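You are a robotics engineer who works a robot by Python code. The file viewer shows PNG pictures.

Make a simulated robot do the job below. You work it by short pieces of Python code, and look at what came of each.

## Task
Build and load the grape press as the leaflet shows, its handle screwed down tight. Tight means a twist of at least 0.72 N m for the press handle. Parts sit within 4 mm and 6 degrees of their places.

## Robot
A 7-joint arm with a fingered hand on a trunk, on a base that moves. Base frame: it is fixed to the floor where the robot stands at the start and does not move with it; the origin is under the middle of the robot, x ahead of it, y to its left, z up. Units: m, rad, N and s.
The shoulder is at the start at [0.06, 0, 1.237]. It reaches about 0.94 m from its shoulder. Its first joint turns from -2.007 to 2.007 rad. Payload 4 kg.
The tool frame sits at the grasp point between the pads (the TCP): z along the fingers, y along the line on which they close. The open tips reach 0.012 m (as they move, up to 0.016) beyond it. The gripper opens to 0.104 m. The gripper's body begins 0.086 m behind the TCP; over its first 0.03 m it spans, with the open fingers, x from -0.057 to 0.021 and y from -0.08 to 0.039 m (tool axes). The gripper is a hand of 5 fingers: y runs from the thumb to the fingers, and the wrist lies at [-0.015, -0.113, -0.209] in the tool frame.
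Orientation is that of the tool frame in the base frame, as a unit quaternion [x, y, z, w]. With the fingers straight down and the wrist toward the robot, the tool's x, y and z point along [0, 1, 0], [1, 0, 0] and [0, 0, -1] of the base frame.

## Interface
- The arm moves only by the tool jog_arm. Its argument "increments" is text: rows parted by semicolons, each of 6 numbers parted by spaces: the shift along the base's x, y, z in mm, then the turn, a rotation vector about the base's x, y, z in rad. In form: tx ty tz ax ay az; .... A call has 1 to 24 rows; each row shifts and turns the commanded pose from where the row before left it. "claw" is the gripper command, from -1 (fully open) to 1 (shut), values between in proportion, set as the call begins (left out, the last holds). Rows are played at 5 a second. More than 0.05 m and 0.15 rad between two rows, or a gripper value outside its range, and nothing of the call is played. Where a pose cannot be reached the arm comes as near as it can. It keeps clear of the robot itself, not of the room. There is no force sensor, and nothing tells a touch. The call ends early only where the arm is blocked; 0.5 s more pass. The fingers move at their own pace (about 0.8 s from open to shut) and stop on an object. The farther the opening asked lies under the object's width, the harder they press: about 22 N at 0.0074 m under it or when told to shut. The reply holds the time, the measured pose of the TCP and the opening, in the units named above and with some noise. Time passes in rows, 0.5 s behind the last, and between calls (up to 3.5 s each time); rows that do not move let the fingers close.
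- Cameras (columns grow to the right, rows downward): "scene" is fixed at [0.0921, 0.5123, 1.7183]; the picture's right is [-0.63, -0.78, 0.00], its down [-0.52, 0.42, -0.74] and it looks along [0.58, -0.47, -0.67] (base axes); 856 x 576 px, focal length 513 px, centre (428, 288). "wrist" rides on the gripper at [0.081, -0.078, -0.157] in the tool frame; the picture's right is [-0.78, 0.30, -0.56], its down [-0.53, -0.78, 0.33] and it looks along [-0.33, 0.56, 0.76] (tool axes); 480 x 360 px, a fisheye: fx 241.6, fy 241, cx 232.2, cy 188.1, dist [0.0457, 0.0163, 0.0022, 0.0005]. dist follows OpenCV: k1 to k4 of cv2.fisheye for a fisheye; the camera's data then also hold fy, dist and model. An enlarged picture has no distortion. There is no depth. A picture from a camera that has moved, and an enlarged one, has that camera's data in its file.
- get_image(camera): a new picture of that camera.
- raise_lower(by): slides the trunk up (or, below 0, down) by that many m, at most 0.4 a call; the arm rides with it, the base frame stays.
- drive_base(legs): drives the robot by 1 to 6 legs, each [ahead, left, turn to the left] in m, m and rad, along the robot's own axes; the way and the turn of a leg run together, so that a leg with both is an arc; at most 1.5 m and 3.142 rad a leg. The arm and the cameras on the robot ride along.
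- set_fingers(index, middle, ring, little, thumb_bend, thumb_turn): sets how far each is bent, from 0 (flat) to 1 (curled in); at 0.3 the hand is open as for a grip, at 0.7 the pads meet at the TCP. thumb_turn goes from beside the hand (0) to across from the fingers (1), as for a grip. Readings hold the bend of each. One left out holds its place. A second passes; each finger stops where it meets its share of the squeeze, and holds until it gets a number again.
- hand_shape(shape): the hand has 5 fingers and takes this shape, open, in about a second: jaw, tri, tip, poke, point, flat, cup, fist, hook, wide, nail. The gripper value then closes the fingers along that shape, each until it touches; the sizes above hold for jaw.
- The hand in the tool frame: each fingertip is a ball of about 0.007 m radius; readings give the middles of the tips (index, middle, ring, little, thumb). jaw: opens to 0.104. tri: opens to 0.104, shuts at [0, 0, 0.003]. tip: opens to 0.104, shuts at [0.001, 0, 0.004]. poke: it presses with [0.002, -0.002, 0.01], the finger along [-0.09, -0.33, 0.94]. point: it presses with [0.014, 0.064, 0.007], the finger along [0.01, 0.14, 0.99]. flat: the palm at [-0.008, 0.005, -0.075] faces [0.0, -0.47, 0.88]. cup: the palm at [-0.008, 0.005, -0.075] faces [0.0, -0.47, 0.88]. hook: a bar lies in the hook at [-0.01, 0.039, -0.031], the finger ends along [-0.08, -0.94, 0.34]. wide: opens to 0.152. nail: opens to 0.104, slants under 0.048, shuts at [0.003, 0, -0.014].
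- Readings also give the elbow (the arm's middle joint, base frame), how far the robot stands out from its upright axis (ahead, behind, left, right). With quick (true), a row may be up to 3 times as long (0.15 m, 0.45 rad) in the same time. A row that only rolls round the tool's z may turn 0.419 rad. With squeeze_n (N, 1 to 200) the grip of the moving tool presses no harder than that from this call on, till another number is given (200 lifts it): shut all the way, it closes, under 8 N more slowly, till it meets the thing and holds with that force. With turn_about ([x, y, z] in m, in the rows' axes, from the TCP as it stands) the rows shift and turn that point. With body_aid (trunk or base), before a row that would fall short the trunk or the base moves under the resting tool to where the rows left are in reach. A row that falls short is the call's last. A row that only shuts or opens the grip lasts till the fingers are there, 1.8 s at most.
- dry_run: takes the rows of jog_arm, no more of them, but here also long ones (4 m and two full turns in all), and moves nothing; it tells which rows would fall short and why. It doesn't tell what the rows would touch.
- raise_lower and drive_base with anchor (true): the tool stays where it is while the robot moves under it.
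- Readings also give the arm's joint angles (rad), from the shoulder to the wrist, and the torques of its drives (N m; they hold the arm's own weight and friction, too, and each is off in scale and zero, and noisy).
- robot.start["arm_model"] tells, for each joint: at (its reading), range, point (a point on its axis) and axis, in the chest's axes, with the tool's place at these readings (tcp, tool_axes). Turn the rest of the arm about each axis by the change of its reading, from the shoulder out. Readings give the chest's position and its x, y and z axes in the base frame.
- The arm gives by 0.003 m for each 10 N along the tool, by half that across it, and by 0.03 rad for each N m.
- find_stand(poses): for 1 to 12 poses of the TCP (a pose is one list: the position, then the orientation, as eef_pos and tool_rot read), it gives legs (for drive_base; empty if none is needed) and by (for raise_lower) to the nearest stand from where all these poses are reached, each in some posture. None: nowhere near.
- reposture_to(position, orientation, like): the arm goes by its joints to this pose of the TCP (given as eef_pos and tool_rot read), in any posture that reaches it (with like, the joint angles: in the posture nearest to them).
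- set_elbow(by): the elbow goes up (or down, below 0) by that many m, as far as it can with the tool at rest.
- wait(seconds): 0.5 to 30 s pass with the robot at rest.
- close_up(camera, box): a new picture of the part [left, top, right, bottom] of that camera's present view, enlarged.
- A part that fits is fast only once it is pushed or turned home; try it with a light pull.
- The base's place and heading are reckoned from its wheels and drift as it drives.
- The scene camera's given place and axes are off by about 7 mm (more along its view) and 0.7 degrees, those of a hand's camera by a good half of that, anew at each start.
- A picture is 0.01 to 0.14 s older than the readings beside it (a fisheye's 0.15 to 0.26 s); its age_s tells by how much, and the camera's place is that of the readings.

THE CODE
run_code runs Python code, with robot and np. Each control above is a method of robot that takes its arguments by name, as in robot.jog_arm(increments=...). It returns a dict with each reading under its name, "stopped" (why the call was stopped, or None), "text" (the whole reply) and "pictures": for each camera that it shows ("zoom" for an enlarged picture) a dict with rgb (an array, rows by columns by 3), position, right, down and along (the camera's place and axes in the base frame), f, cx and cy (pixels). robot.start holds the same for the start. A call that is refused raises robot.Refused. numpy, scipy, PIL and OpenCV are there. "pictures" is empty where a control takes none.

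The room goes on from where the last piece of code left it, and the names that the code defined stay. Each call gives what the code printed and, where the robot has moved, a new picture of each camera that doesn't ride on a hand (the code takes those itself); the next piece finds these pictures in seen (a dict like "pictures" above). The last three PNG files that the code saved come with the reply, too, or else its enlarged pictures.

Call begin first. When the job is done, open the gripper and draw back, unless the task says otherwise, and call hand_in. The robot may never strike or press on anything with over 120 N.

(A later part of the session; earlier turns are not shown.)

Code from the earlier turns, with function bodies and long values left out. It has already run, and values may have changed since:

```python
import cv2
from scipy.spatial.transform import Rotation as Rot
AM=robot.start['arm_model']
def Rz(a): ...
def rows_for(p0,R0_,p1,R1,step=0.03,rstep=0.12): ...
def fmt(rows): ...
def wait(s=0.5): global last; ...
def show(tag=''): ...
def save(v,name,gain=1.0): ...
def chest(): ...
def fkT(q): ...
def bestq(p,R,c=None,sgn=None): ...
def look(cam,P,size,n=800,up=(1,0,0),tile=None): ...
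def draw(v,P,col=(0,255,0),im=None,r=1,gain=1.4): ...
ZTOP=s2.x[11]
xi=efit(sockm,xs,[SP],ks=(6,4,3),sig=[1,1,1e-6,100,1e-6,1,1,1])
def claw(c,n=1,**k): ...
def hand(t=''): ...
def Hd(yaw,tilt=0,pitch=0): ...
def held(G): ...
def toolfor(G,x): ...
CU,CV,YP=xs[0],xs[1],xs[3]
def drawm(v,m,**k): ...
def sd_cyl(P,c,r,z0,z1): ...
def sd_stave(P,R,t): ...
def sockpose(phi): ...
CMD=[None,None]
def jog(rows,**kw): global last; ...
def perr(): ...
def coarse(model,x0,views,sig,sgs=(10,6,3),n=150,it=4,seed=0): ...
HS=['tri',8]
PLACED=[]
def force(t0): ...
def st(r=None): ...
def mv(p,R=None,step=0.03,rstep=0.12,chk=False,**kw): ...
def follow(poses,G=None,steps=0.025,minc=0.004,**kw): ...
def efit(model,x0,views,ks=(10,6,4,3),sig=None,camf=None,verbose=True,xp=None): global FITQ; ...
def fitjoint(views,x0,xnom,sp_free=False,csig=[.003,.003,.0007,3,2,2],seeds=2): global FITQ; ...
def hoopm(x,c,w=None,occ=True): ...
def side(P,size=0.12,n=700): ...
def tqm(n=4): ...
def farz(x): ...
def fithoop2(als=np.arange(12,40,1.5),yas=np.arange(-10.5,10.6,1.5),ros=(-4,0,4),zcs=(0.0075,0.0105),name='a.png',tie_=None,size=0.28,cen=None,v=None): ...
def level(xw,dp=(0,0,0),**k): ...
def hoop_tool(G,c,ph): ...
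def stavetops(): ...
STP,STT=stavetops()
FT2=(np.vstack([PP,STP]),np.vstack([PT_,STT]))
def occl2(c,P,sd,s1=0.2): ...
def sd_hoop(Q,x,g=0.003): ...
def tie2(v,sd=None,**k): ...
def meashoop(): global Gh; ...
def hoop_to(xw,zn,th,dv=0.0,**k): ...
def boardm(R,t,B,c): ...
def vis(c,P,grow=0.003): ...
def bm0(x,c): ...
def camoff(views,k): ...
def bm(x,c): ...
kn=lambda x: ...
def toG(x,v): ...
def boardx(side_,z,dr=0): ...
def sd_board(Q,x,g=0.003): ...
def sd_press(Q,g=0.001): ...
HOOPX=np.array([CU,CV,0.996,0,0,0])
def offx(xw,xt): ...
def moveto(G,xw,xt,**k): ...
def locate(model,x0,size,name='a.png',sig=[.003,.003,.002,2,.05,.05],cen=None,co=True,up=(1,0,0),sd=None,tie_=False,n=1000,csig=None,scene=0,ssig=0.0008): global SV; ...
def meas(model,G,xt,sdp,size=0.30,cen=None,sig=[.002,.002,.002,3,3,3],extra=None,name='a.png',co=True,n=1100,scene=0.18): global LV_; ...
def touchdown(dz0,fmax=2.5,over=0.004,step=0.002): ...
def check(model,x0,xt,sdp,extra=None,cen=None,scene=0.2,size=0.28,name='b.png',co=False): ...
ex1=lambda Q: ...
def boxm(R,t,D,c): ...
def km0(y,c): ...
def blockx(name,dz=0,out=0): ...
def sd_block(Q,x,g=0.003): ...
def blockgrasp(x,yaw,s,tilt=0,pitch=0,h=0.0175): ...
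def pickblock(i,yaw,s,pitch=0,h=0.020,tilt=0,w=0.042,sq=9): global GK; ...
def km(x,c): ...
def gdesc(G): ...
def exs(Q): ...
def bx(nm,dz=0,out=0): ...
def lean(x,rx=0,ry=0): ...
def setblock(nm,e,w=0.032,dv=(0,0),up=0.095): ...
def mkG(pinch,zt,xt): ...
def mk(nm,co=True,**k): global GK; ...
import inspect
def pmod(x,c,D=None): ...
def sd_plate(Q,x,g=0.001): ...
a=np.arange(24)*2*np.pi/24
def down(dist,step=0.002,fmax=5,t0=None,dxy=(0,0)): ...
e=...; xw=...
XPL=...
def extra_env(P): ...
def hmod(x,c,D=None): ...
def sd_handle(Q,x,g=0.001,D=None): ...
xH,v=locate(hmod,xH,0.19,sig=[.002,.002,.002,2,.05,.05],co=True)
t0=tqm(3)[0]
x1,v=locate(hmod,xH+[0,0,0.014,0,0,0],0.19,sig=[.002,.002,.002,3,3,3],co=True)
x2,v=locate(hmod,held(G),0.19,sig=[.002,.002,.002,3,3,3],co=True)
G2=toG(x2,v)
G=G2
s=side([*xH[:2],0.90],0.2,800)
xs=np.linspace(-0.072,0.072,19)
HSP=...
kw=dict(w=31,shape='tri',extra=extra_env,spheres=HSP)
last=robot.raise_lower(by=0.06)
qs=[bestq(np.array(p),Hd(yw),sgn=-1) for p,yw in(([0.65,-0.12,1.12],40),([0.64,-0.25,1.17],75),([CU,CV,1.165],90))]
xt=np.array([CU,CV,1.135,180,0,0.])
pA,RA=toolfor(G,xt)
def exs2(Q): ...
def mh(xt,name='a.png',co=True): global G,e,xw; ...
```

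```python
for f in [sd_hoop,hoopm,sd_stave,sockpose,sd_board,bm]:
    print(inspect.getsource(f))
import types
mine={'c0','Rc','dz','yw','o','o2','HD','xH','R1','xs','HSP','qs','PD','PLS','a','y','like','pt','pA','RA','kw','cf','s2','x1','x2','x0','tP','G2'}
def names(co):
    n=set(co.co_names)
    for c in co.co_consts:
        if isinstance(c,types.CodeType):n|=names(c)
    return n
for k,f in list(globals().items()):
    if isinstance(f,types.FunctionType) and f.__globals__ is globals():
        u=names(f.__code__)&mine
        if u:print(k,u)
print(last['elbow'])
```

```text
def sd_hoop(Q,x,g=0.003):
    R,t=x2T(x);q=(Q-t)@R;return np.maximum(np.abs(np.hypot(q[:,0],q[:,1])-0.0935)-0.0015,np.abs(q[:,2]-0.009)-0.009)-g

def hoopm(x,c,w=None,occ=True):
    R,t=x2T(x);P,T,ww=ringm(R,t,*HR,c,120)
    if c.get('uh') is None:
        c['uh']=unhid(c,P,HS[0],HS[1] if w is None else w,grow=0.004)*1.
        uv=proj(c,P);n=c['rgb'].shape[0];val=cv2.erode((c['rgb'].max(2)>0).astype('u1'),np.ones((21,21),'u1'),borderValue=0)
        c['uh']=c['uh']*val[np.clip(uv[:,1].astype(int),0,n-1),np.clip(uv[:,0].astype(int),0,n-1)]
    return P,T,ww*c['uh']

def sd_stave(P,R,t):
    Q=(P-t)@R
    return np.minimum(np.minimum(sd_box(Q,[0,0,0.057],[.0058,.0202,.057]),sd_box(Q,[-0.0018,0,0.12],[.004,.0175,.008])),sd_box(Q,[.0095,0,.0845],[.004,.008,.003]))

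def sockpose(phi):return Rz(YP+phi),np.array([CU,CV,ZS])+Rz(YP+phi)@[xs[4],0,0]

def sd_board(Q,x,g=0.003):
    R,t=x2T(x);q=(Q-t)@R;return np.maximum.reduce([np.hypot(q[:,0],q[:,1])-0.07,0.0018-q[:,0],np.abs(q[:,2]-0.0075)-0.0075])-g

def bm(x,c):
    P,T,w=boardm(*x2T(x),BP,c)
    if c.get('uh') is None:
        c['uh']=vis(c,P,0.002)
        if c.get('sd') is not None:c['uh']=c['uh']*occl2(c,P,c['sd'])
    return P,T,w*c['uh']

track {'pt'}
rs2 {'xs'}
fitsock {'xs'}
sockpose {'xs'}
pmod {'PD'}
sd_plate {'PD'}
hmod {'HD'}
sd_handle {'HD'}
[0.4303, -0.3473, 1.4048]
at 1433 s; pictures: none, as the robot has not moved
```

```python
import linecache,re
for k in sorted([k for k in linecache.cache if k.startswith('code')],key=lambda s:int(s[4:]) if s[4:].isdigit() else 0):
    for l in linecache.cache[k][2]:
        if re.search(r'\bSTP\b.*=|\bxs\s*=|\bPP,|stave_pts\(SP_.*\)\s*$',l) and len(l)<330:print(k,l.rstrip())
print(STP[:14],len(STP),PLACED)
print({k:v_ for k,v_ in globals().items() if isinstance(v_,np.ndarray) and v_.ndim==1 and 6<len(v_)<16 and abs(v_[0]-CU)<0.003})
```

```text
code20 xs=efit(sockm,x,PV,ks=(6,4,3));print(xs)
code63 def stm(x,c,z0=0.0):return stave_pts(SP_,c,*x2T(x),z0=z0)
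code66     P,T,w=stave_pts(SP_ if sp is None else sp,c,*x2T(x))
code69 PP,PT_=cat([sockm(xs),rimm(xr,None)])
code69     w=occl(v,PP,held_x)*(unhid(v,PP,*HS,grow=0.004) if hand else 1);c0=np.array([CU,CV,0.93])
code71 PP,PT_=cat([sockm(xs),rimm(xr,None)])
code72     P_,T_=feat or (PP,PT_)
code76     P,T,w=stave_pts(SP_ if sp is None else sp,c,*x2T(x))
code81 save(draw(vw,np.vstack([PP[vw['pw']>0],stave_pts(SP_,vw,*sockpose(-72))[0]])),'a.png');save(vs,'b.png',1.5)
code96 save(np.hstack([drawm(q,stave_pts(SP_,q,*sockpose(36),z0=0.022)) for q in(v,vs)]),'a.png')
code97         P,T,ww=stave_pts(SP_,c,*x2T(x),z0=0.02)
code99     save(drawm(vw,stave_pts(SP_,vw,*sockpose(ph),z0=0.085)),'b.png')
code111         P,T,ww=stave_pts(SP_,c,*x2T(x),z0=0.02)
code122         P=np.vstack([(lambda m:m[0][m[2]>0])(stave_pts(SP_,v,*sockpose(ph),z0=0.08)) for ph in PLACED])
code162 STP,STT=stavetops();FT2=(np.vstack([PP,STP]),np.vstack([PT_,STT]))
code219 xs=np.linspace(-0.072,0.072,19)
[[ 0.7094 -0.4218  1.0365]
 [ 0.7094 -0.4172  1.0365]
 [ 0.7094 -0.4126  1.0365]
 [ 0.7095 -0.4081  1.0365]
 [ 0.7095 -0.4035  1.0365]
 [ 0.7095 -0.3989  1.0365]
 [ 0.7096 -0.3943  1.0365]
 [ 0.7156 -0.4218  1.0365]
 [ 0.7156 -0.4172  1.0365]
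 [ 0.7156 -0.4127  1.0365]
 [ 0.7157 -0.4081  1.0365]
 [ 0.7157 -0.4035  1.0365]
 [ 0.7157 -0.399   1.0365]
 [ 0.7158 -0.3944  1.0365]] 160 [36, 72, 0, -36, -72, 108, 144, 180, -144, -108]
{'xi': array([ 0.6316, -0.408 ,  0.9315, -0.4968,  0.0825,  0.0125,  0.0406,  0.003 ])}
at 1433 s; pictures: none, as the robot has not moved
```

```python
xs=xi.copy()
d=stavetops()[0]-STP;xs[4]-=d[0,0];print(xs,np.abs(stavetops()[0]-STP).max())
mh(xt)
rows=[];pz=np.array([CU,CV,1.1065]);prev=tuple(CMD)
for yw in range(180,-91,-30):
    b=toolfor(G,[*pz,yw,0,0]);rows+=rows_for(*prev,*b,0.15,0.6);prev=b
print(robot.dry_run(increments=fmt(rows))['text'])
```

```text
[ 0.6316 -0.408   0.9315 -0.4968  0.0825  0.0125  0.0406  0.003 ] 3.389288849575678e-12
tie [-0.45  0.5  -1.29] 0.1 0.39 0.85 171 score 1.74
 wrist only (0.38, 0.87, 98) joint-wrist [ 0.1 -0.5  0.1  0.  -2.3  0.2] cam [ 0.6 -1.2]
located [   0.6339   -0.4084    1.135  -179.3539   -2.1097   -2.3916] d [-0.5  0.5 -1.3  0.1  0.   0. ] (0.61, 0.72, 177) perr [ 0.57 -0.04  1.38]
off [ 0.9 -0.9  0.  -2.1 -2.4  0.6]
G [-1.1 -2.3 17.2]
every row is in reach
fingertips at the last pose, as now bent (base frame): [[0.715, -0.195, 1.121], [0.708, -0.178, 1.121], [0.73, -0.154, 1.189], [0.727, -0.142, 1.194], [0.753, -0.175, 1.12]]
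at 1433 s; pictures: scene, a.png
```

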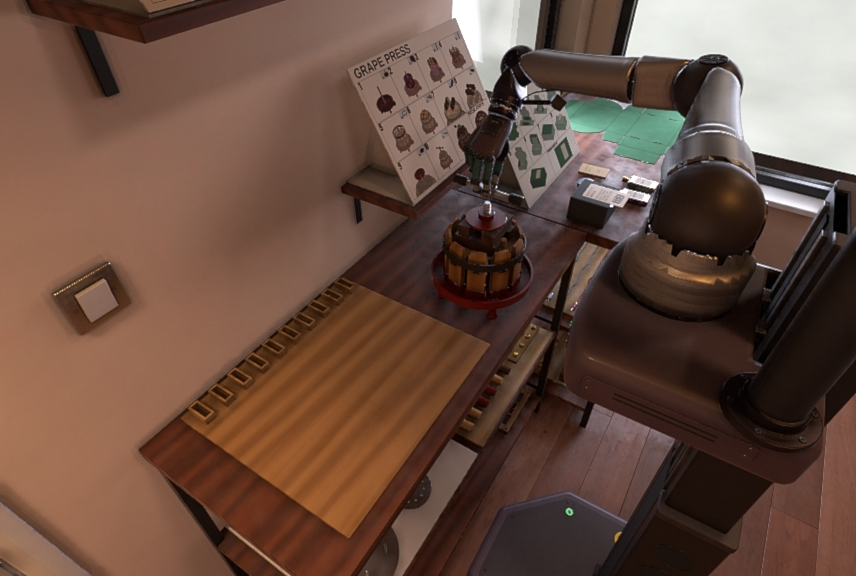

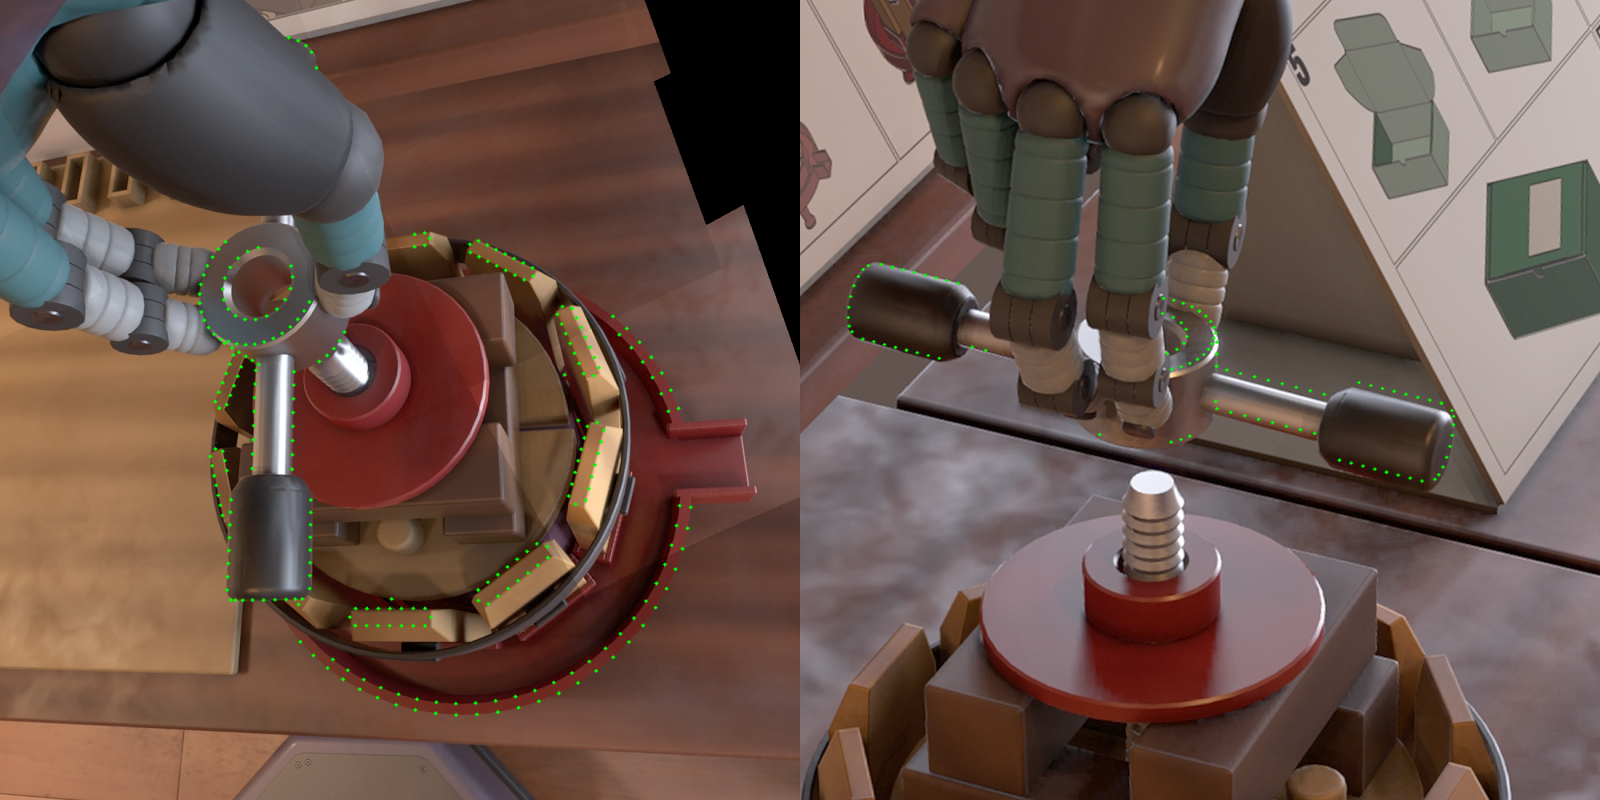

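```python
SOFF=np.array([0.0003,-0.0011])
def sview(P,size=0.2,n=800):
    s=look('scene',P,size,n,up=(0,0,1));s['position']=s['position']+SOFF[0]*s['right']+SOFF[1]*s['down'];s['tool']=st();return s
def sdenv(Q):return np.minimum.reduce([sd_press(Q),sd_hoop(Q,HOOPX,0.001),exs2(Q)])
def mh(xt,x0=None,name='a.png',sig=[.002,.002,.002,3,3,3],usescene=True):
    global G,xw,e
    x0=held(G) if x0 is None else np.array(x0,float)
    v=look('wrist',[CU,CV,1.06],0.30,1100);v['sd']=sdenv
    tie2(v,lambda Q:np.minimum.reduce([sd_handle(Q,x0),sd_hoop(Q,HOOPX),exs2(Q)]))
    s=sview(x0[:3]+[0,0,0.005]);s['sd']=sdenv;s['tool']=v['tool'];V=[v,s] if usescene else [v]
    x=coarse(hmod,x0,V,sig);v['uh']=None;s['uh']=None;hmod(x,v);hmod(x,s)
    cf=camoff([v,s],6)
    y=efit(lambda y,c:hmod(y[:6],c),np.r_[x,0,0],V,ks=(8,5,4,3),camf=cf,sig=np.r_[np.array(sig)*2,.0004,.0004],xp=np.r_[x0,0,0],verbose=False)
    xw=y[:6];e=offx(xw,xt);G=toG(xw,v);s2=cf(y,1)
    print('handle',xw.round(4),'off',e.round(1),FITQ,'cam',(y[6:]*1000).round(1),'G',(G[1]*1000).round(1))
    save(np.hstack([cv2.resize(draw(v,np.vstack([FT2[0][v['pw']>0],(lambda m:m[0][m[2]>0])(hmod(xw,v))]),r=2),(800,800),interpolation=cv2.INTER_AREA),drawm(s2,hmod(xw,s2))]),name)
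mh(xt)
```

```text
tie [-0.45  0.5  -1.3 ] 0.1 0.37 0.85 171 score 1.75
handle [   0.634    -0.4077    1.1347 -179.606     0.0415   -3.0622] off [ 1.  -0.2 -0.3  0.  -3.1  0.4] (0.48, 0.85, 195) cam [ 0.3 -0.9] G [-1.3 -1.6 17.5]
at 1433 s; pictures: a.png
```

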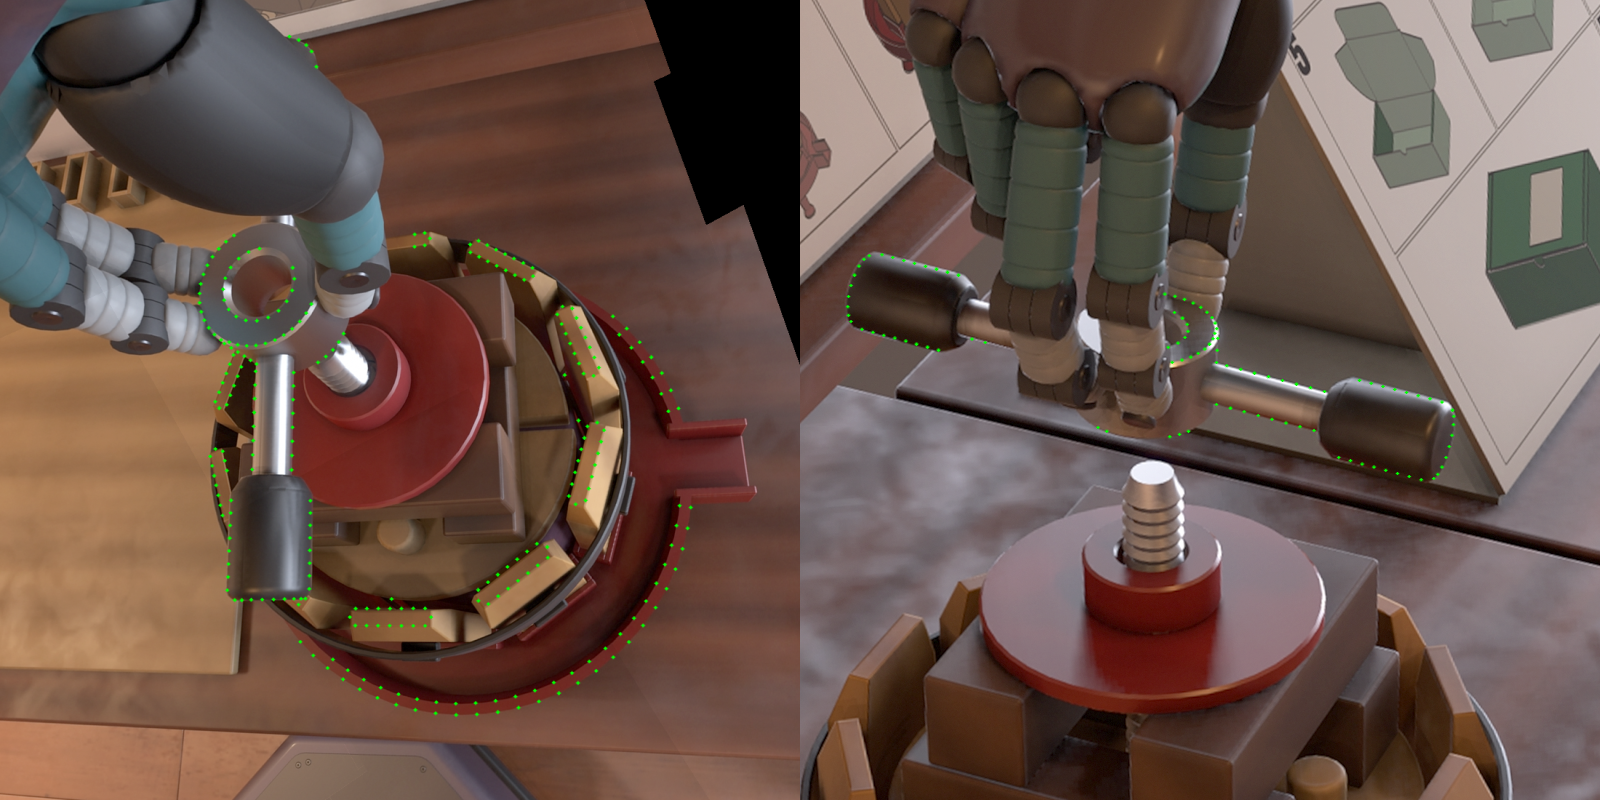

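```python
AX=np.array([CU+0.0001,CV-0.0004])
xt=np.array([*AX,1.116,180,0,0.])
moveto(G,xw,xt,step=0.008,rstep=0.03);wait(0.5);mh(xt);show()
```

```text
tie [-1.14  0.73 -0.44] 0.07 0.53 0.81 165 score 1.73
handle [  0.6335  -0.4075   1.1154 181.8207   0.4425  -0.2128] off [ 0.4  0.3 -0.6  0.4 -0.2  1.8] (0.52, 0.82, 190) cam [ 0.8 -1. ] G [-1.8 -1.4 17.6]
 p [ 0.6333 -0.4071  1.1335] w 0.0267 q [ 1.363  1.553  1.396  1.183 -0.838  1.552 -1.759]
at 1434 s; pictures: scene, a.png
```

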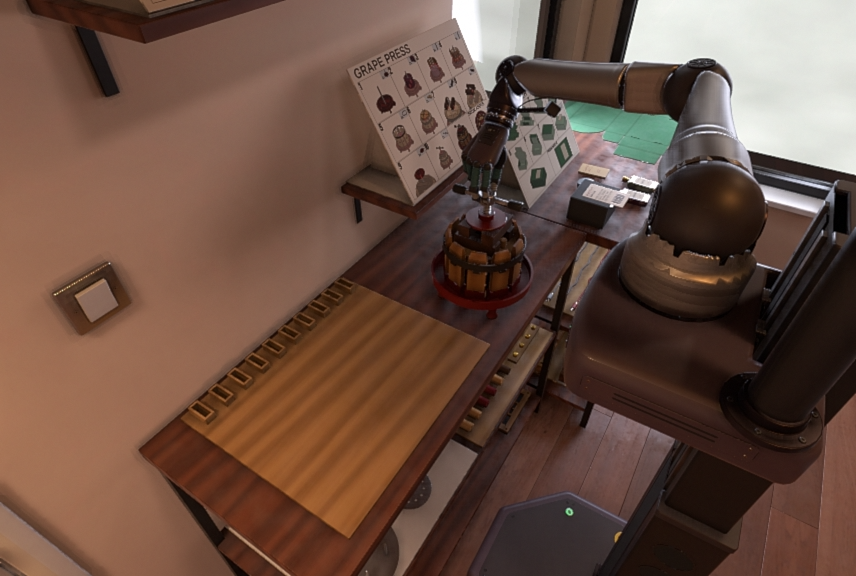

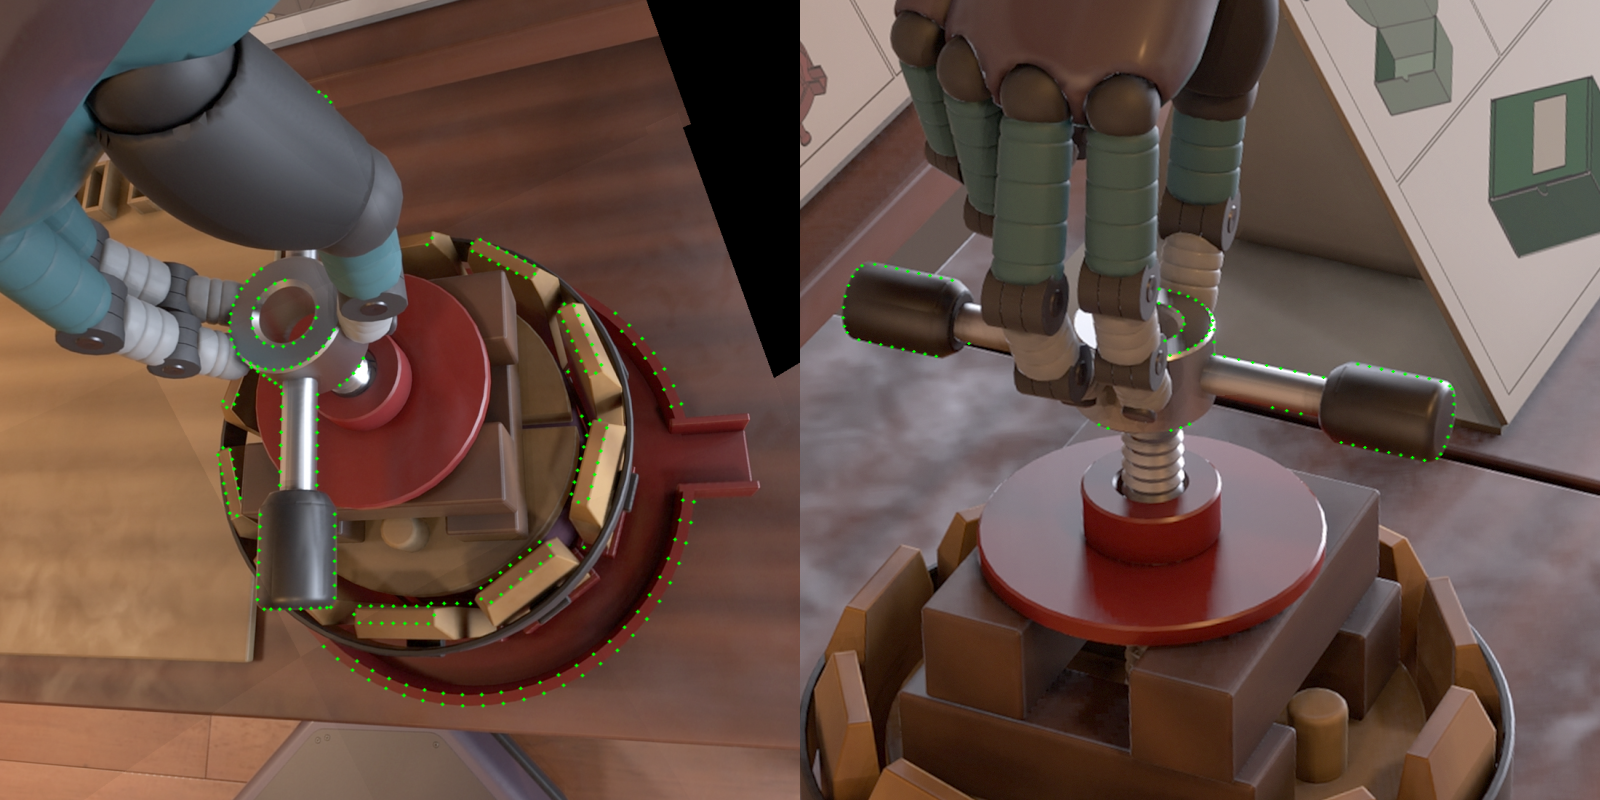

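```python
XPL=np.array([AX[0],AX[1],1.0685,0,0,0.])
def pltie(c,sd,dirs):
    c['uh']=None;c['sd']=sd;pmod(XPL,c);D=np.array(dirs)
    y=efit(lambda y,cc:pmod([*(XPL[:3]+y@D),0,0,0],cc),np.zeros(len(D)),[c],ks=(8,5,3),sig=[.002,.002,.0007][:len(D)],verbose=False)
    c['position']=c['position']-y@D;c['plw']=c['uh'];c['uh']=None;return y@D,FITQ
def mh(xt,x0=None,name='a.png',sig=[.002,.002,.002,3,3,3],usescene=True,co=True):
    global G,xw,e,LV_
    x0=held(G) if x0 is None else np.array(x0,float)
    v=look('wrist',[CU,CV,1.06],0.30,1100)
    tie2(v,lambda Q:np.minimum.reduce([sd_handle(Q,x0),sd_hoop(Q,HOOPX),exs2(Q)]))
    sdh=lambda Q:np.minimum(sd_handle(Q,x0,0.003),sd_cyl(Q,AX,0.0085,1.0,ZTOP))
    d1,q1=pltie(v,sdh,np.eye(3));v['tool']=(v['tool'][0]-d1,v['tool'][1])
    s=sview([*AX,1.10]);s['tool']=v['tool'];d2,q2=pltie(s,sdh,[s['right'],s['down']])
    print(' plate tie wrist',(d1*1000).round(1),q1,'scene',(d2*1000).round(1),q2)
    v['sd']=sdenv;s['sd']=sdenv;V=[v,s] if usescene else [v]
    x=coarse(hmod,x0,V,sig) if co else x0;v['uh']=None;s['uh']=None;hmod(x,v);hmod(x,s)
    xw=efit(hmod,x,V,ks=(8,5,4,3),sig=np.array(sig)*2,xp=x0,verbose=False)
    e=offx(xw,xt);G=toG(xw,v);LV_=v
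    print('handle',xw.round(4),'off',e.round(1),FITQ,'G',(G[1]*1000).round(1))
    ims=[]
    for c in(v,s):
        m=hmod(xw,c);uh=c['uh'];c['uh']=c['plw'];p=pmod(XPL,c);c['uh']=uh
        ims.append(cv2.resize(draw(c,np.vstack([m[0][m[2]>0],p[0][p[2]>0]]),r=2 if c is v else 1),(800,800),interpolation=cv2.INTER_AREA))
    save(np.hstack(ims),name)
mh(xt)
```

```text
tie [-1.15  0.72 -0.44] 0.07 0.5 0.81 165 score 1.73
 plate tie wrist [-0.  -0.6  0.8] (0.43, 0.76, 74) scene [ 0.1 -0.2  0.4] (0.47, 0.89, 120)
handle [   0.6337   -0.4066    1.1141 -178.0856    0.7594   -0.2185] off [ 0.7  1.3 -1.9  0.8 -0.2  1.9] (0.61, 0.79, 191) G [-2.1 -1.  18. ]
at 1434 s; pictures: a.png
```

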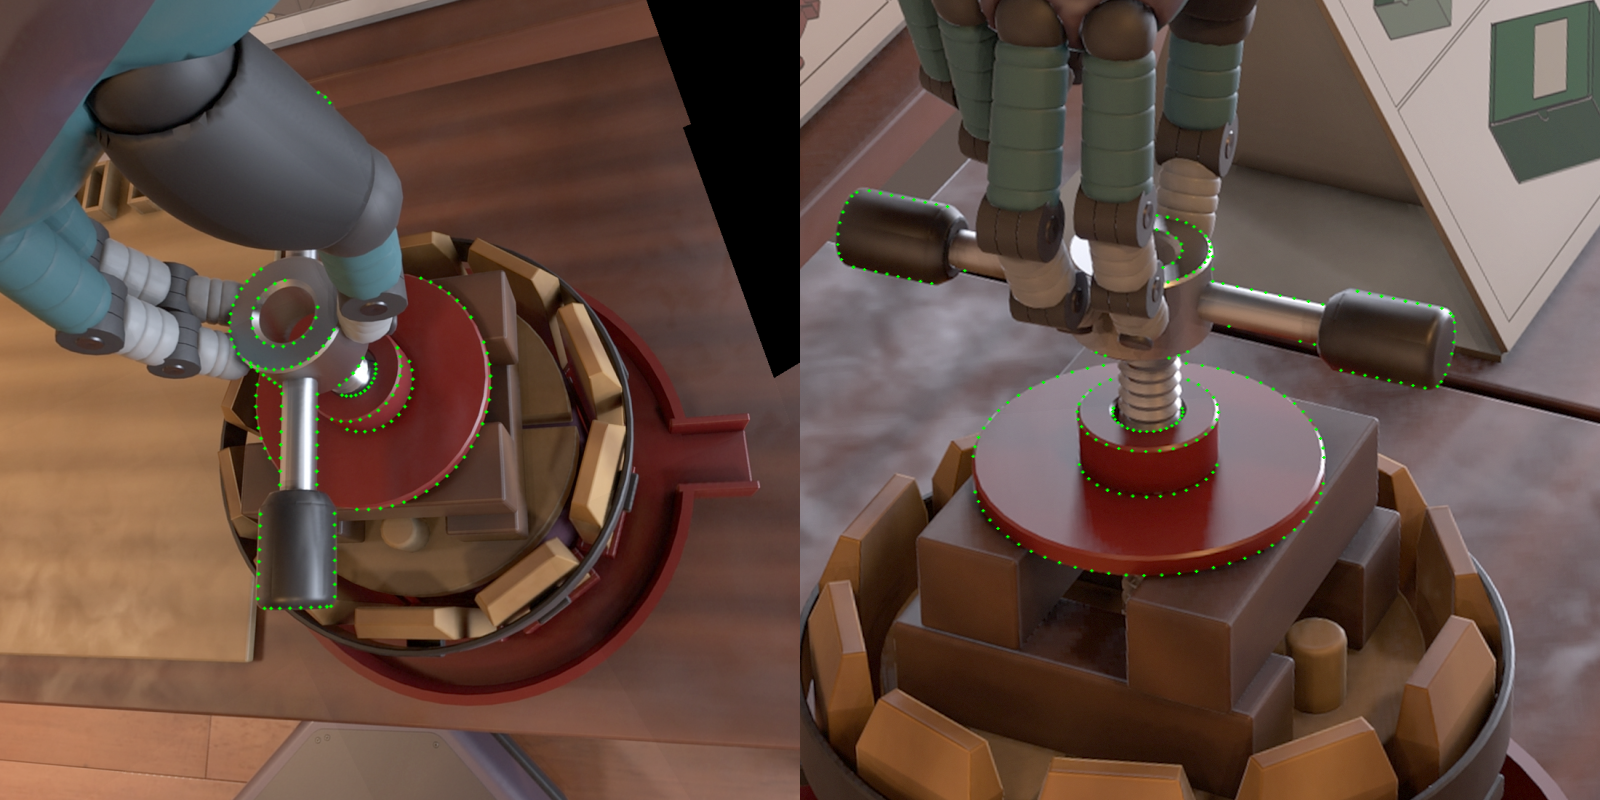

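```python
mv(CMD[0]+[-0.0009,-0.0012,0])
tH=down(0.016,step=0.001,fmax=4.5)
wait(0.5);xt=np.array([*AX,1.1065,180,0,0.]);mh(xt);hand();print(force(tH).round(1))
```

```text
Traceback (most recent call last):
  File "code211", line 4, in down
    mv(CMD[0]+[dxy[0]/n,dxy[1]/n,-step]);F=force(t0);log.append((round((k+1)*step*1000,1),*F.round(1).tolist()))
                                           ~~~~~^^^^
  File "code76", line 30, in force
    W=1/np.array([.5,.6,.5,.4,.1,.1,.1]);J=jac()[:3]
                                           ~~~^^
  File "code49", line 3, in jac
    q=np.array(last['joint angles']);c,Rc=chest();p,R,pts,axs=fk(q,True)
                                                              ~~^^^^^^^^
  File "code6", line 10, in fk
    pts.append(R@PT[i]+t);axs.append(R@AX[i])
                                     ~^~~~~~
ValueError: matmul: Input operand 1 does not have enough dimensions (has 0, gufunc core with signature (n?,k),(k,m?)->(n?,m?) requires 1)
at 1436 s; pictures: scene
```

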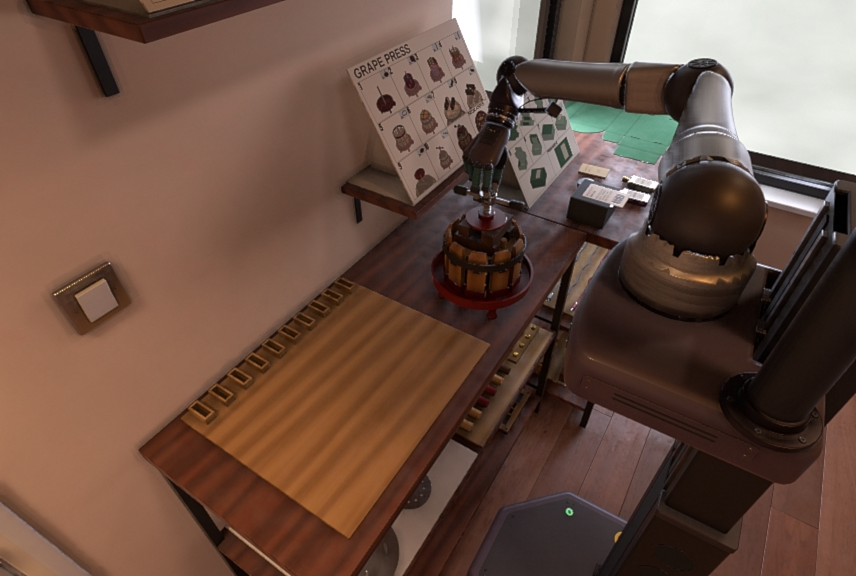

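```python
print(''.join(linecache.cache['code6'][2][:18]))
SPX=AX.copy()
src=inspect.getsource(mh).replace('AX','SPX');linecache.cache['mh_src']=(len(src),None,src.splitlines(True),'mh_src');exec(compile(src,'mh_src','exec'))
def used():
    u=set()
    for k,f in list(globals().items()):
        if isinstance(f,types.FunctionType) and f.__globals__ is globals():u|=names(f.__code__)
    return sorted(n for n in u if n in globals() and not callable(globals()[n]) and not isinstance(globals()[n],types.ModuleType))
print(used())
```

```text
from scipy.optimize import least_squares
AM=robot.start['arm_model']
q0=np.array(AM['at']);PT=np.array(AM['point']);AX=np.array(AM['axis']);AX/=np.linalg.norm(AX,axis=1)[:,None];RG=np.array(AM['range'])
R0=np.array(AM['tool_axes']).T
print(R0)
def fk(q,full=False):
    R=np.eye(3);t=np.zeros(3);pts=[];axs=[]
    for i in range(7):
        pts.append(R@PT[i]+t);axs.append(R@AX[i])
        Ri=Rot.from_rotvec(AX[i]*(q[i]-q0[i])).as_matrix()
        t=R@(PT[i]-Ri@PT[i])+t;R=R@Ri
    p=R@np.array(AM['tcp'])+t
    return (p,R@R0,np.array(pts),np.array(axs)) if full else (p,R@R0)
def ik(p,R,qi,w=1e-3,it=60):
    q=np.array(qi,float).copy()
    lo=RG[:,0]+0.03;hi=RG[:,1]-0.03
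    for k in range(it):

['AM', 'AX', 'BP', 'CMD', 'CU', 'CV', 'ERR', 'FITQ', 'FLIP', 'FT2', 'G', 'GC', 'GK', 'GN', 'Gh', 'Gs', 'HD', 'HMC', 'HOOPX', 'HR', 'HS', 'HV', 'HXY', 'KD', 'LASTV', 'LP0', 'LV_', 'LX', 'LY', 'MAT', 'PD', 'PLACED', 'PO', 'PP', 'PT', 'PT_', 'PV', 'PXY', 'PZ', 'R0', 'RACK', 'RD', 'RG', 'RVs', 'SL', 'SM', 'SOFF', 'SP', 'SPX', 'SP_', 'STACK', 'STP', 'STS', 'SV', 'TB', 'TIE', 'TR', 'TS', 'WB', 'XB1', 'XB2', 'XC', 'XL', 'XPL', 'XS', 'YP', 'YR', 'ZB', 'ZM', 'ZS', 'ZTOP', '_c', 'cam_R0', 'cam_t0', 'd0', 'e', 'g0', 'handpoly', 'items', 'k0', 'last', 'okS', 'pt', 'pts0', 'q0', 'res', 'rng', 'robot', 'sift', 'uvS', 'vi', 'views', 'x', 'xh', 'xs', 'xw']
at 1436 s; pictures: none, as the robot has not moved
```

```python
AX=np.array(AM['axis']);AX/=np.linalg.norm(AX,axis=1)[:,None]
print(fkT(np.array(last['joint angles']))[0],st()[0])
tH=down(0.016,step=0.001,fmax=4.5)
wait(0.5);xt=np.array([*SPX,1.1065,180,0,0.]);mh(xt);hand();print(force(tH).round(1))
```

```text
[ 0.6311 -0.4082  1.1329] [ 0.6304 -0.4069  1.1336]
force stop
[(1.0, -0.3, -0.5, 1.3), (2.0, -0.1, -0.4, 1.0), (3.0, -0.2, -0.8, 1.5), (4.0, -0.1, -0.8, 1.7), (5.0, -0.2, -0.4, 1.2), (6.0, 0.2, -0.4, 0.5), (7.0, -0.1, -0.7, 1.5), (8.0, 0.1, -0.4, 0.9), (9.0, -0.6, 0.8, 0.9), (10.0, -2.7, 1.6, 1.7), (11.0, -2.7, 1.4, 3.5), (12.0, -2.6, 1.3, 5.2)]
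tie [-0.19 -0.25  0.31] 0.02 0.51 0.84 160 score 1.72
 plate tie wrist [ 0.3 -0.4  0.8] (0.29, 0.84, 56) scene [ 0.1 -0.2  0.3] (0.5, 0.9, 107)
handle [   0.6319   -0.4069    1.104  -178.7218    0.1672   -0.0701] off [-1.2  0.9 -2.5  0.2 -0.1  1.3] (0.56, 0.81, 198) G [-1.7 -0.5 17.5]
 w 0.0286 bend [0.6, 0.6, 1.0, 1.0, 0.58, 1.0] tips [[8, 19, 4], [-9, 21, 4], [-25, -3, -67], [-37, -5, -71], [0, -22, 3]]
[-2.1  1.1  6. ]
at 1443 s; pictures: scene, a.png
```

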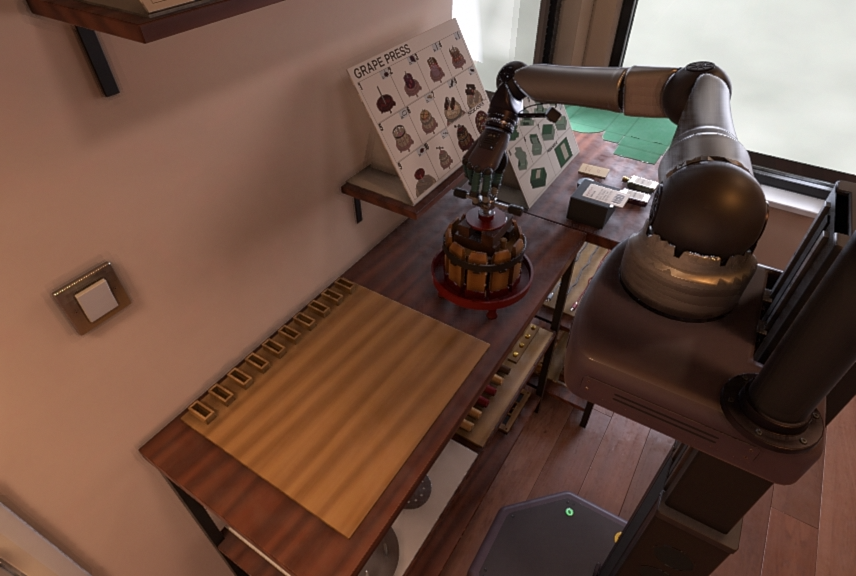

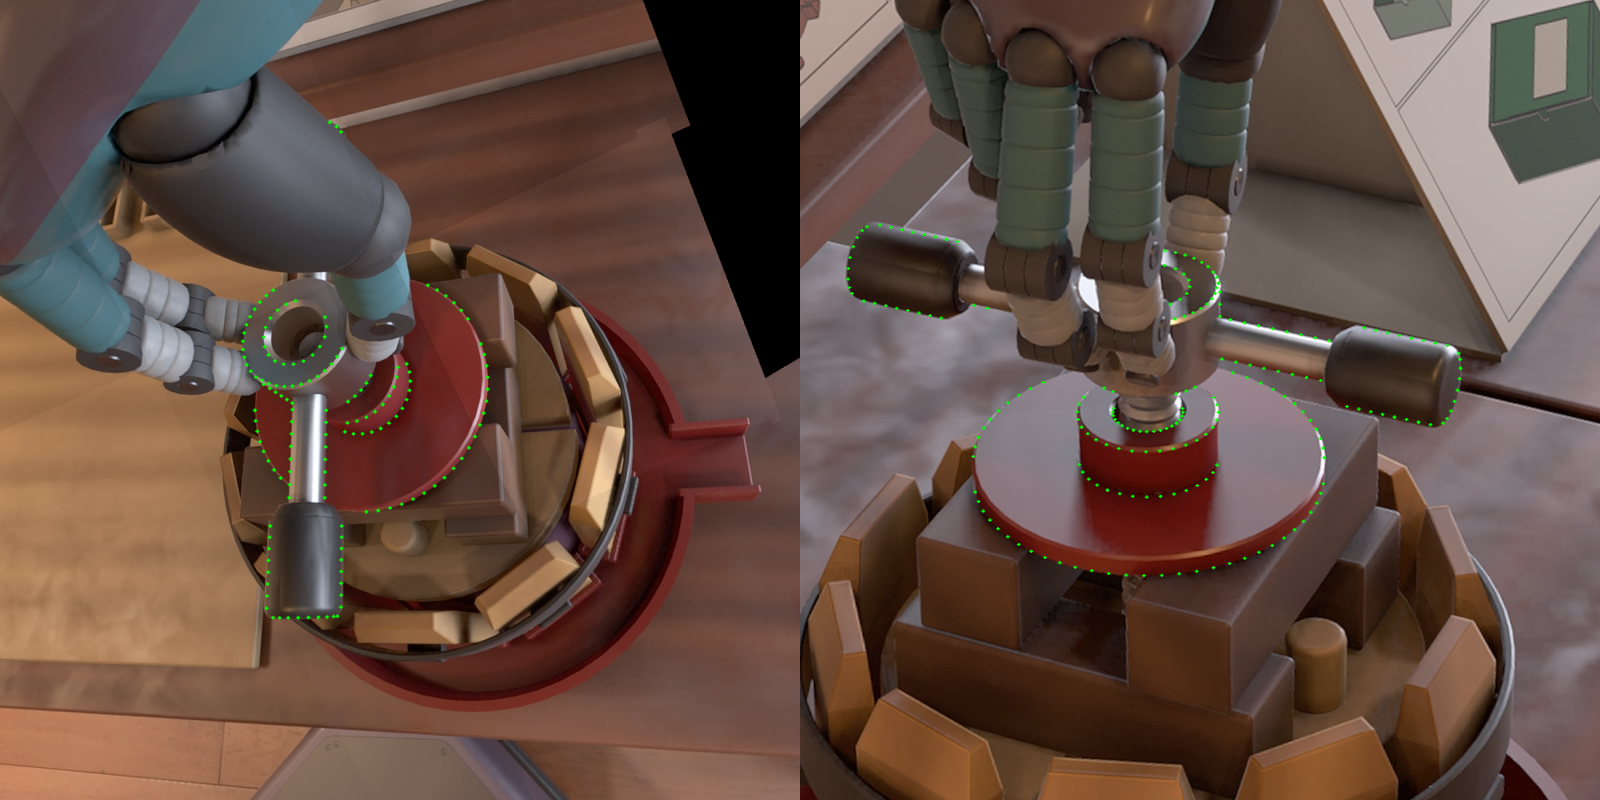

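```python
mv(CMD[0]+[-0.0006,0.0004,0]);print(force(tH).round(1))
SPM=xw[:2].copy()
def turn(deg,cen=None,pitch=0.004,dstep=6,dp=(0,0,0),dry=True):
    cen=CMD[0]+CMD[1]@G[1] if cen is None else np.array(cen)
    n=int(np.ceil(abs(deg)/dstep));p0,Ra=CMD[0].copy(),CMD[1].copy();rows=[];prev=(p0,Ra)
    for k in range(1,n+1):
        A=Rz(-deg*k/n);b=(cen+A@(p0-cen)+[0,0,-pitch*deg*k/n/360]+np.array(dp)*k/n,A@Ra);rows+=rows_for(*prev,*b,0.045,0.145);prev=b
    if dry:
        d=robot.dry_run(increments=fmt(rows[:24]))['text']
        if not d.startswith('every'):raise Exception(d)
    jog(rows)
TURN=0
for k in range(2):
    turn(45);TURN+=45;wait(0.5);show();print('perr',perr(),'elbow',last['elbow']);hand()
    mh(np.array([*SPM,1.104,180-TURN,0,0.]),name='ab'[k]+'.png')
```

```text
[-2.   1.2  5.9]
 p [ 0.6313 -0.4066  1.1221] w 0.027 q [ 1.606  1.489  1.325  1.527 -0.873  0.965 -1.091]
perr [-0.06  0.25  2.07 -0.3  -0.06  0.11] elbow [0.3645, -0.3701, 1.4133]
 w 0.027 bend [0.6, 0.59, 1.0, 1.0, 0.59, 1.0] tips [[10, 20, 4], [-9, 21, 4], [-25, -3, -67], [-37, -5, -71], [0, -24, 2]]
tie [ 0.44  0.92 -0.01] 0.06 0.43 0.82 168 score 1.74
 plate tie wrist [ 0.5 -0.4  0.5] (0.44, 0.82, 55) scene [ 0.  -0.2  0.3] (0.5, 0.9, 84)
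handle [  0.6322  -0.4071   1.1037 140.7605  -0.5134  -0.2991] off [ 0.4 -0.2 -0.3 -0.5 -0.3  5.8] (0.62, 0.86, 214) G [-2.4 -0.6 17.8]
 p [ 0.6327 -0.4053  1.1217] w 0.028 q [ 1.484  1.038  0.857  1.855 -1.072  0.161  0.009]
perr [-0.11  1.37  2.18 -0.09 -0.15 -0.1 ] elbow [0.3836, -0.3171, 1.5666]
 w 0.028 bend [0.61, 0.6, 1.0, 1.0, 0.58, 1.0] tips [[10, 20, 4], [-9, 21, 3], [-25, -3, -67], [-37, -5, -71], [2, -23, 3]]
tie [ 1.19  0.23 -0.95] 0.03 0.41 0.86 173 score 1.73
 plate tie wrist [0.4 0.1 0.5] (0.35, 0.96, 53) scene [ 0.  -0.2  0.3] (0.53, 0.9, 86)
handle [ 0.632  -0.4066  1.1034 94.9152 -0.3102 -0.2673] off [ 0.1  0.3 -0.6 -0.3 -0.3  4.9] (0.53, 0.85, 211) G [-2.  -1.7 16.7]
at 1449 s; pictures: scene, a.png, b.png
```

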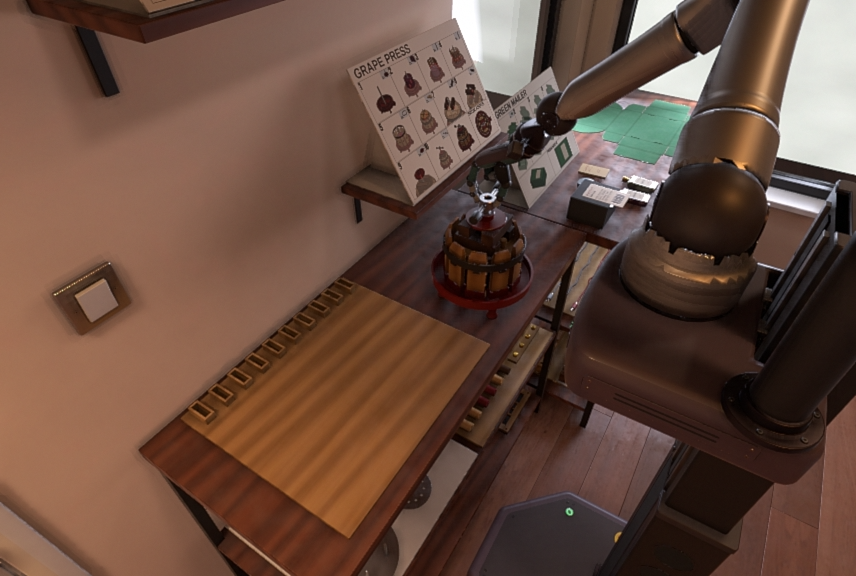

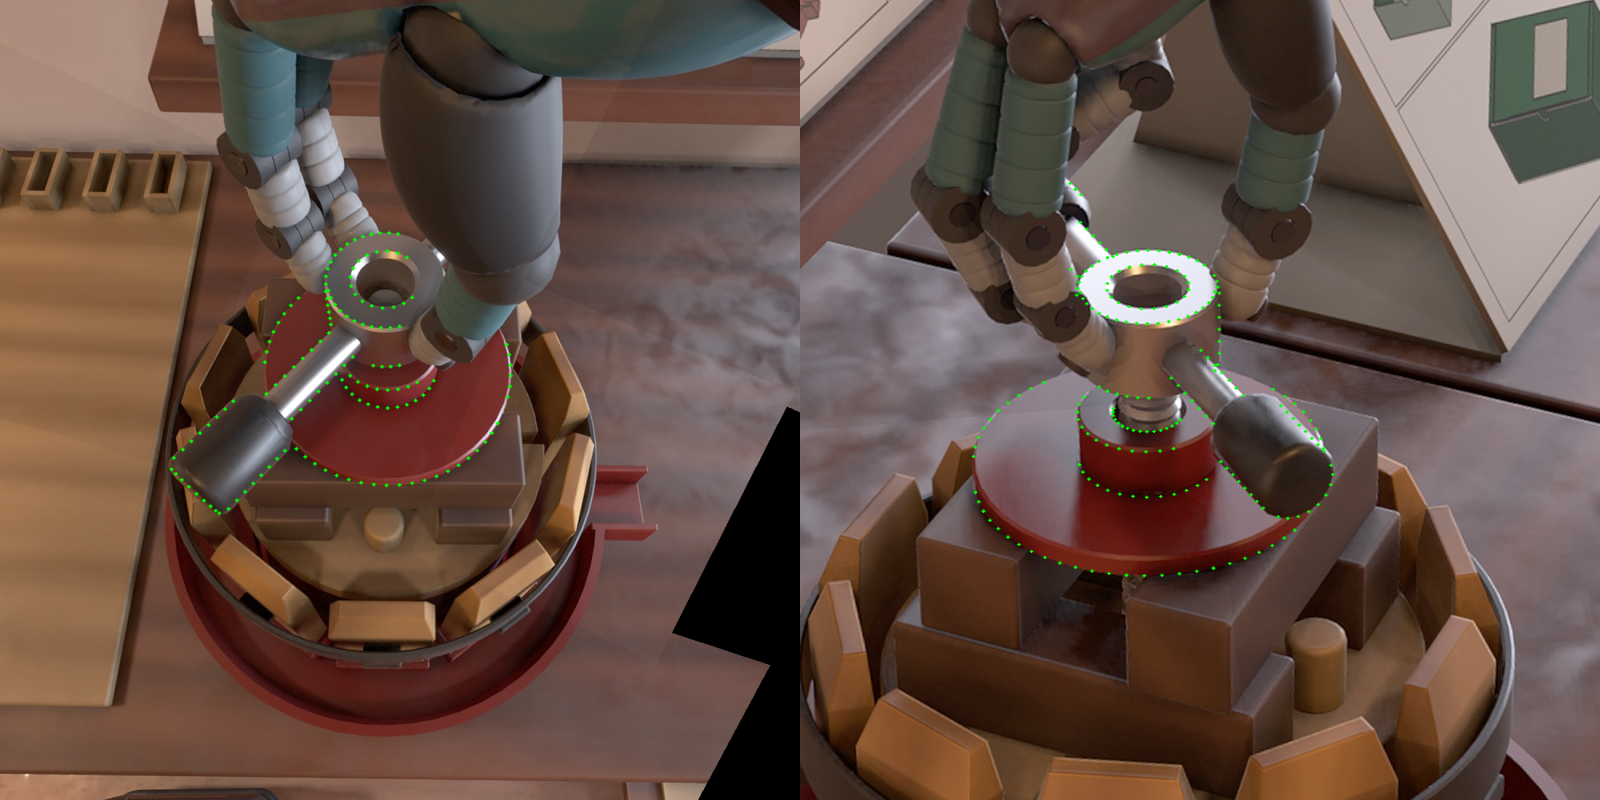

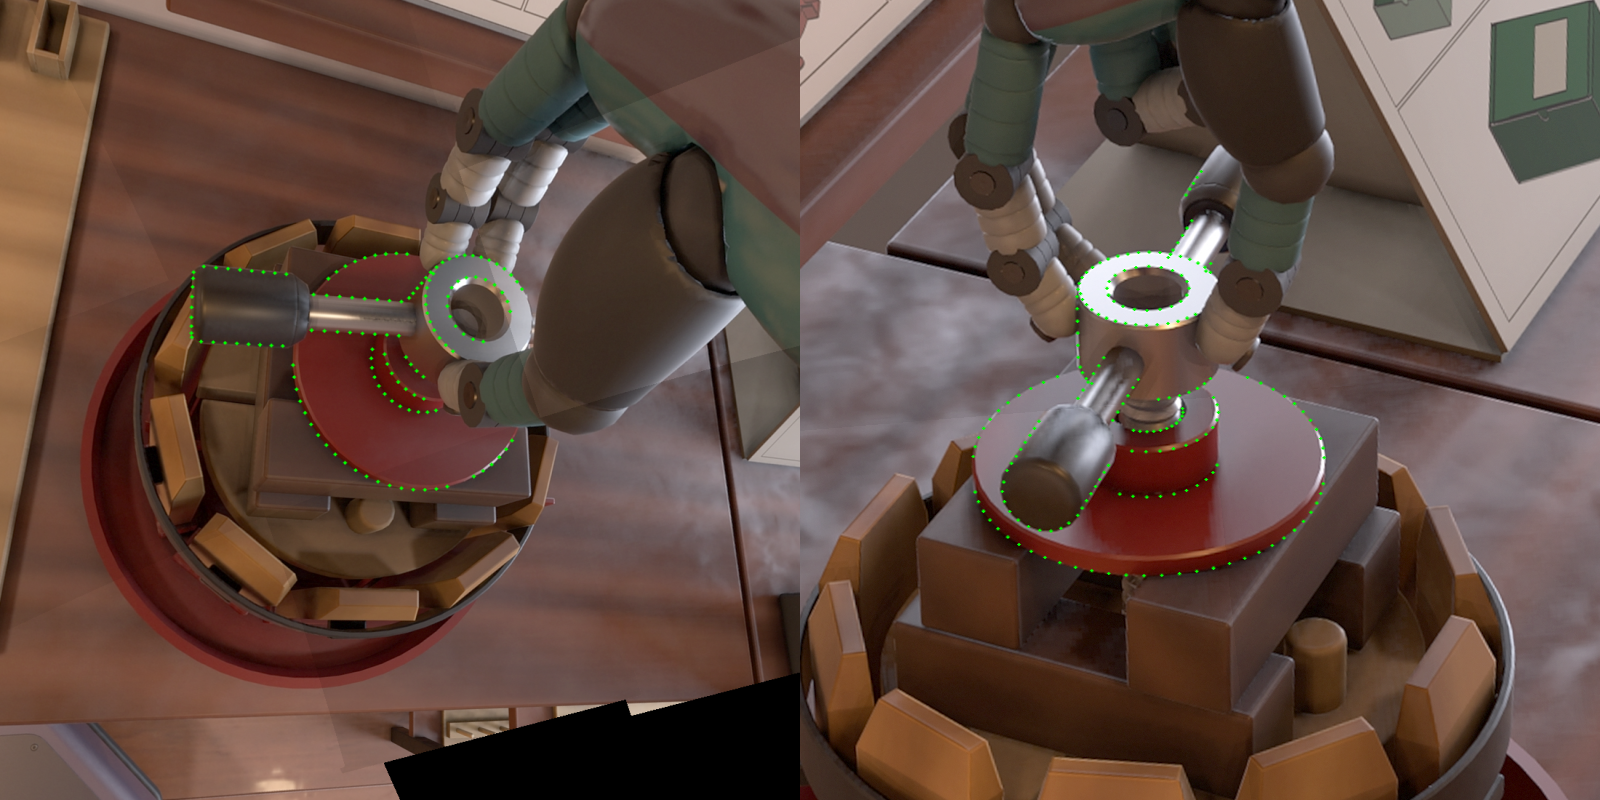

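```python
for k in range(3):
    turn(30,dstep=4);TURN+=30;wait(0.5);show();print('perr',perr(),'elbow',last['elbow']);hand()
    mh(np.array([*SPM,1.104,184-TURN,0,0.]),name='abc'[k]+'.png')
    if np.abs(perr()[:3]).max()>4.5:break
```

```text
p [ 0.6343 -0.407   1.1221] w 0.0283 q [ 0.724  0.744  0.023  1.974 -0.421 -0.241  0.305]
perr [ 0.95  0.7   2.94 -0.02  0.19  0.2 ] elbow [0.4776, -0.1264, 1.6472]
 w 0.0283 bend [0.61, 0.6, 1.0, 1.0, 0.58, 1.0] tips [[10, 20, 4], [-9, 21, 3], [-25, -3, -67], [-37, -5, -71], [2, -23, 3]]
tie [ 1.32  0.95 -1.61] 0.03 0.44 0.82 176 score 1.72
 plate tie wrist [1.  0.3 0.5] (0.28, 0.93, 56) scene [ 0.1 -0.2  0.3] (0.5, 0.9, 97)
handle [ 0.6321 -0.4065  1.1032 65.7498 -0.2637  0.2045] off [ 0.2  0.4 -0.8 -0.3  0.2  1.7] (0.53, 0.77, 202) G [-2.  -2.1 16.7]
 p [ 0.6346 -0.4081  1.1218] w 0.0266 q [ 0.145  0.82  -0.489  1.967  0.237 -0.131  0.463]
perr [ 1.56  0.82  3.01 -0.04  0.03  0.27] elbow [0.5061, 0.0113, 1.6303]
 w 0.0266 bend [0.61, 0.6, 1.0, 1.0, 0.58, 1.0] tips [[8, 18, 4], [-9, 21, 3], [-25, -3, -67], [-37, -5, -71], [0, -24, 4]]
tie [ 1.33  0.68 -1.39] -0.01 0.43 0.81 171 score 1.72
 plate tie wrist [ 0.7 -0.1 -0.6] (0.3, 0.86, 51) scene [ 0.  -0.2  0.3] (0.51, 0.9, 108)
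handle [ 0.6324 -0.4078  1.1019 37.0279 -0.3804 -0.5112] off [ 0.6 -0.9 -2.1 -0.4 -0.5  3. ] (0.79, 0.75, 205) G [-3.3 -1.1 19. ]
 p [ 0.6352 -0.4091  1.1203] w 0.0266 q [-0.272  1.112 -0.946  1.834  0.578  0.319  0.873]
perr [ 2.31  1.33  1.77 -0.34  0.12  0.28] elbow [0.5144, 0.1409, 1.5432]
 w 0.0266 bend [0.62, 0.6, 1.0, 1.0, 0.58, 1.0] tips [[8, 18, 4], [-9, 21, 3], [-25, -3, -67], [-37, -5, -71], [0, -24, 4]]
tie [ 0.  0. -0.] -0.0 0.7 0.82 170 score 1.73
 plate tie wrist [-0.7 -1.4 -1.3] (0.55, 0.87, 52) scene [ 0.  -0.2  0.3] (0.51, 0.89, 100)
handle [ 0.6322 -0.4071  1.1021  7.9566 -0.0481 -0.6422] off [ 0.4 -0.1 -1.9 -0.1 -0.6  4. ] (0.62, 0.75, 205) G [-4.3 -0.8 19.4]
at 1456 s; pictures: scene, a.png, b.png, c.png
```

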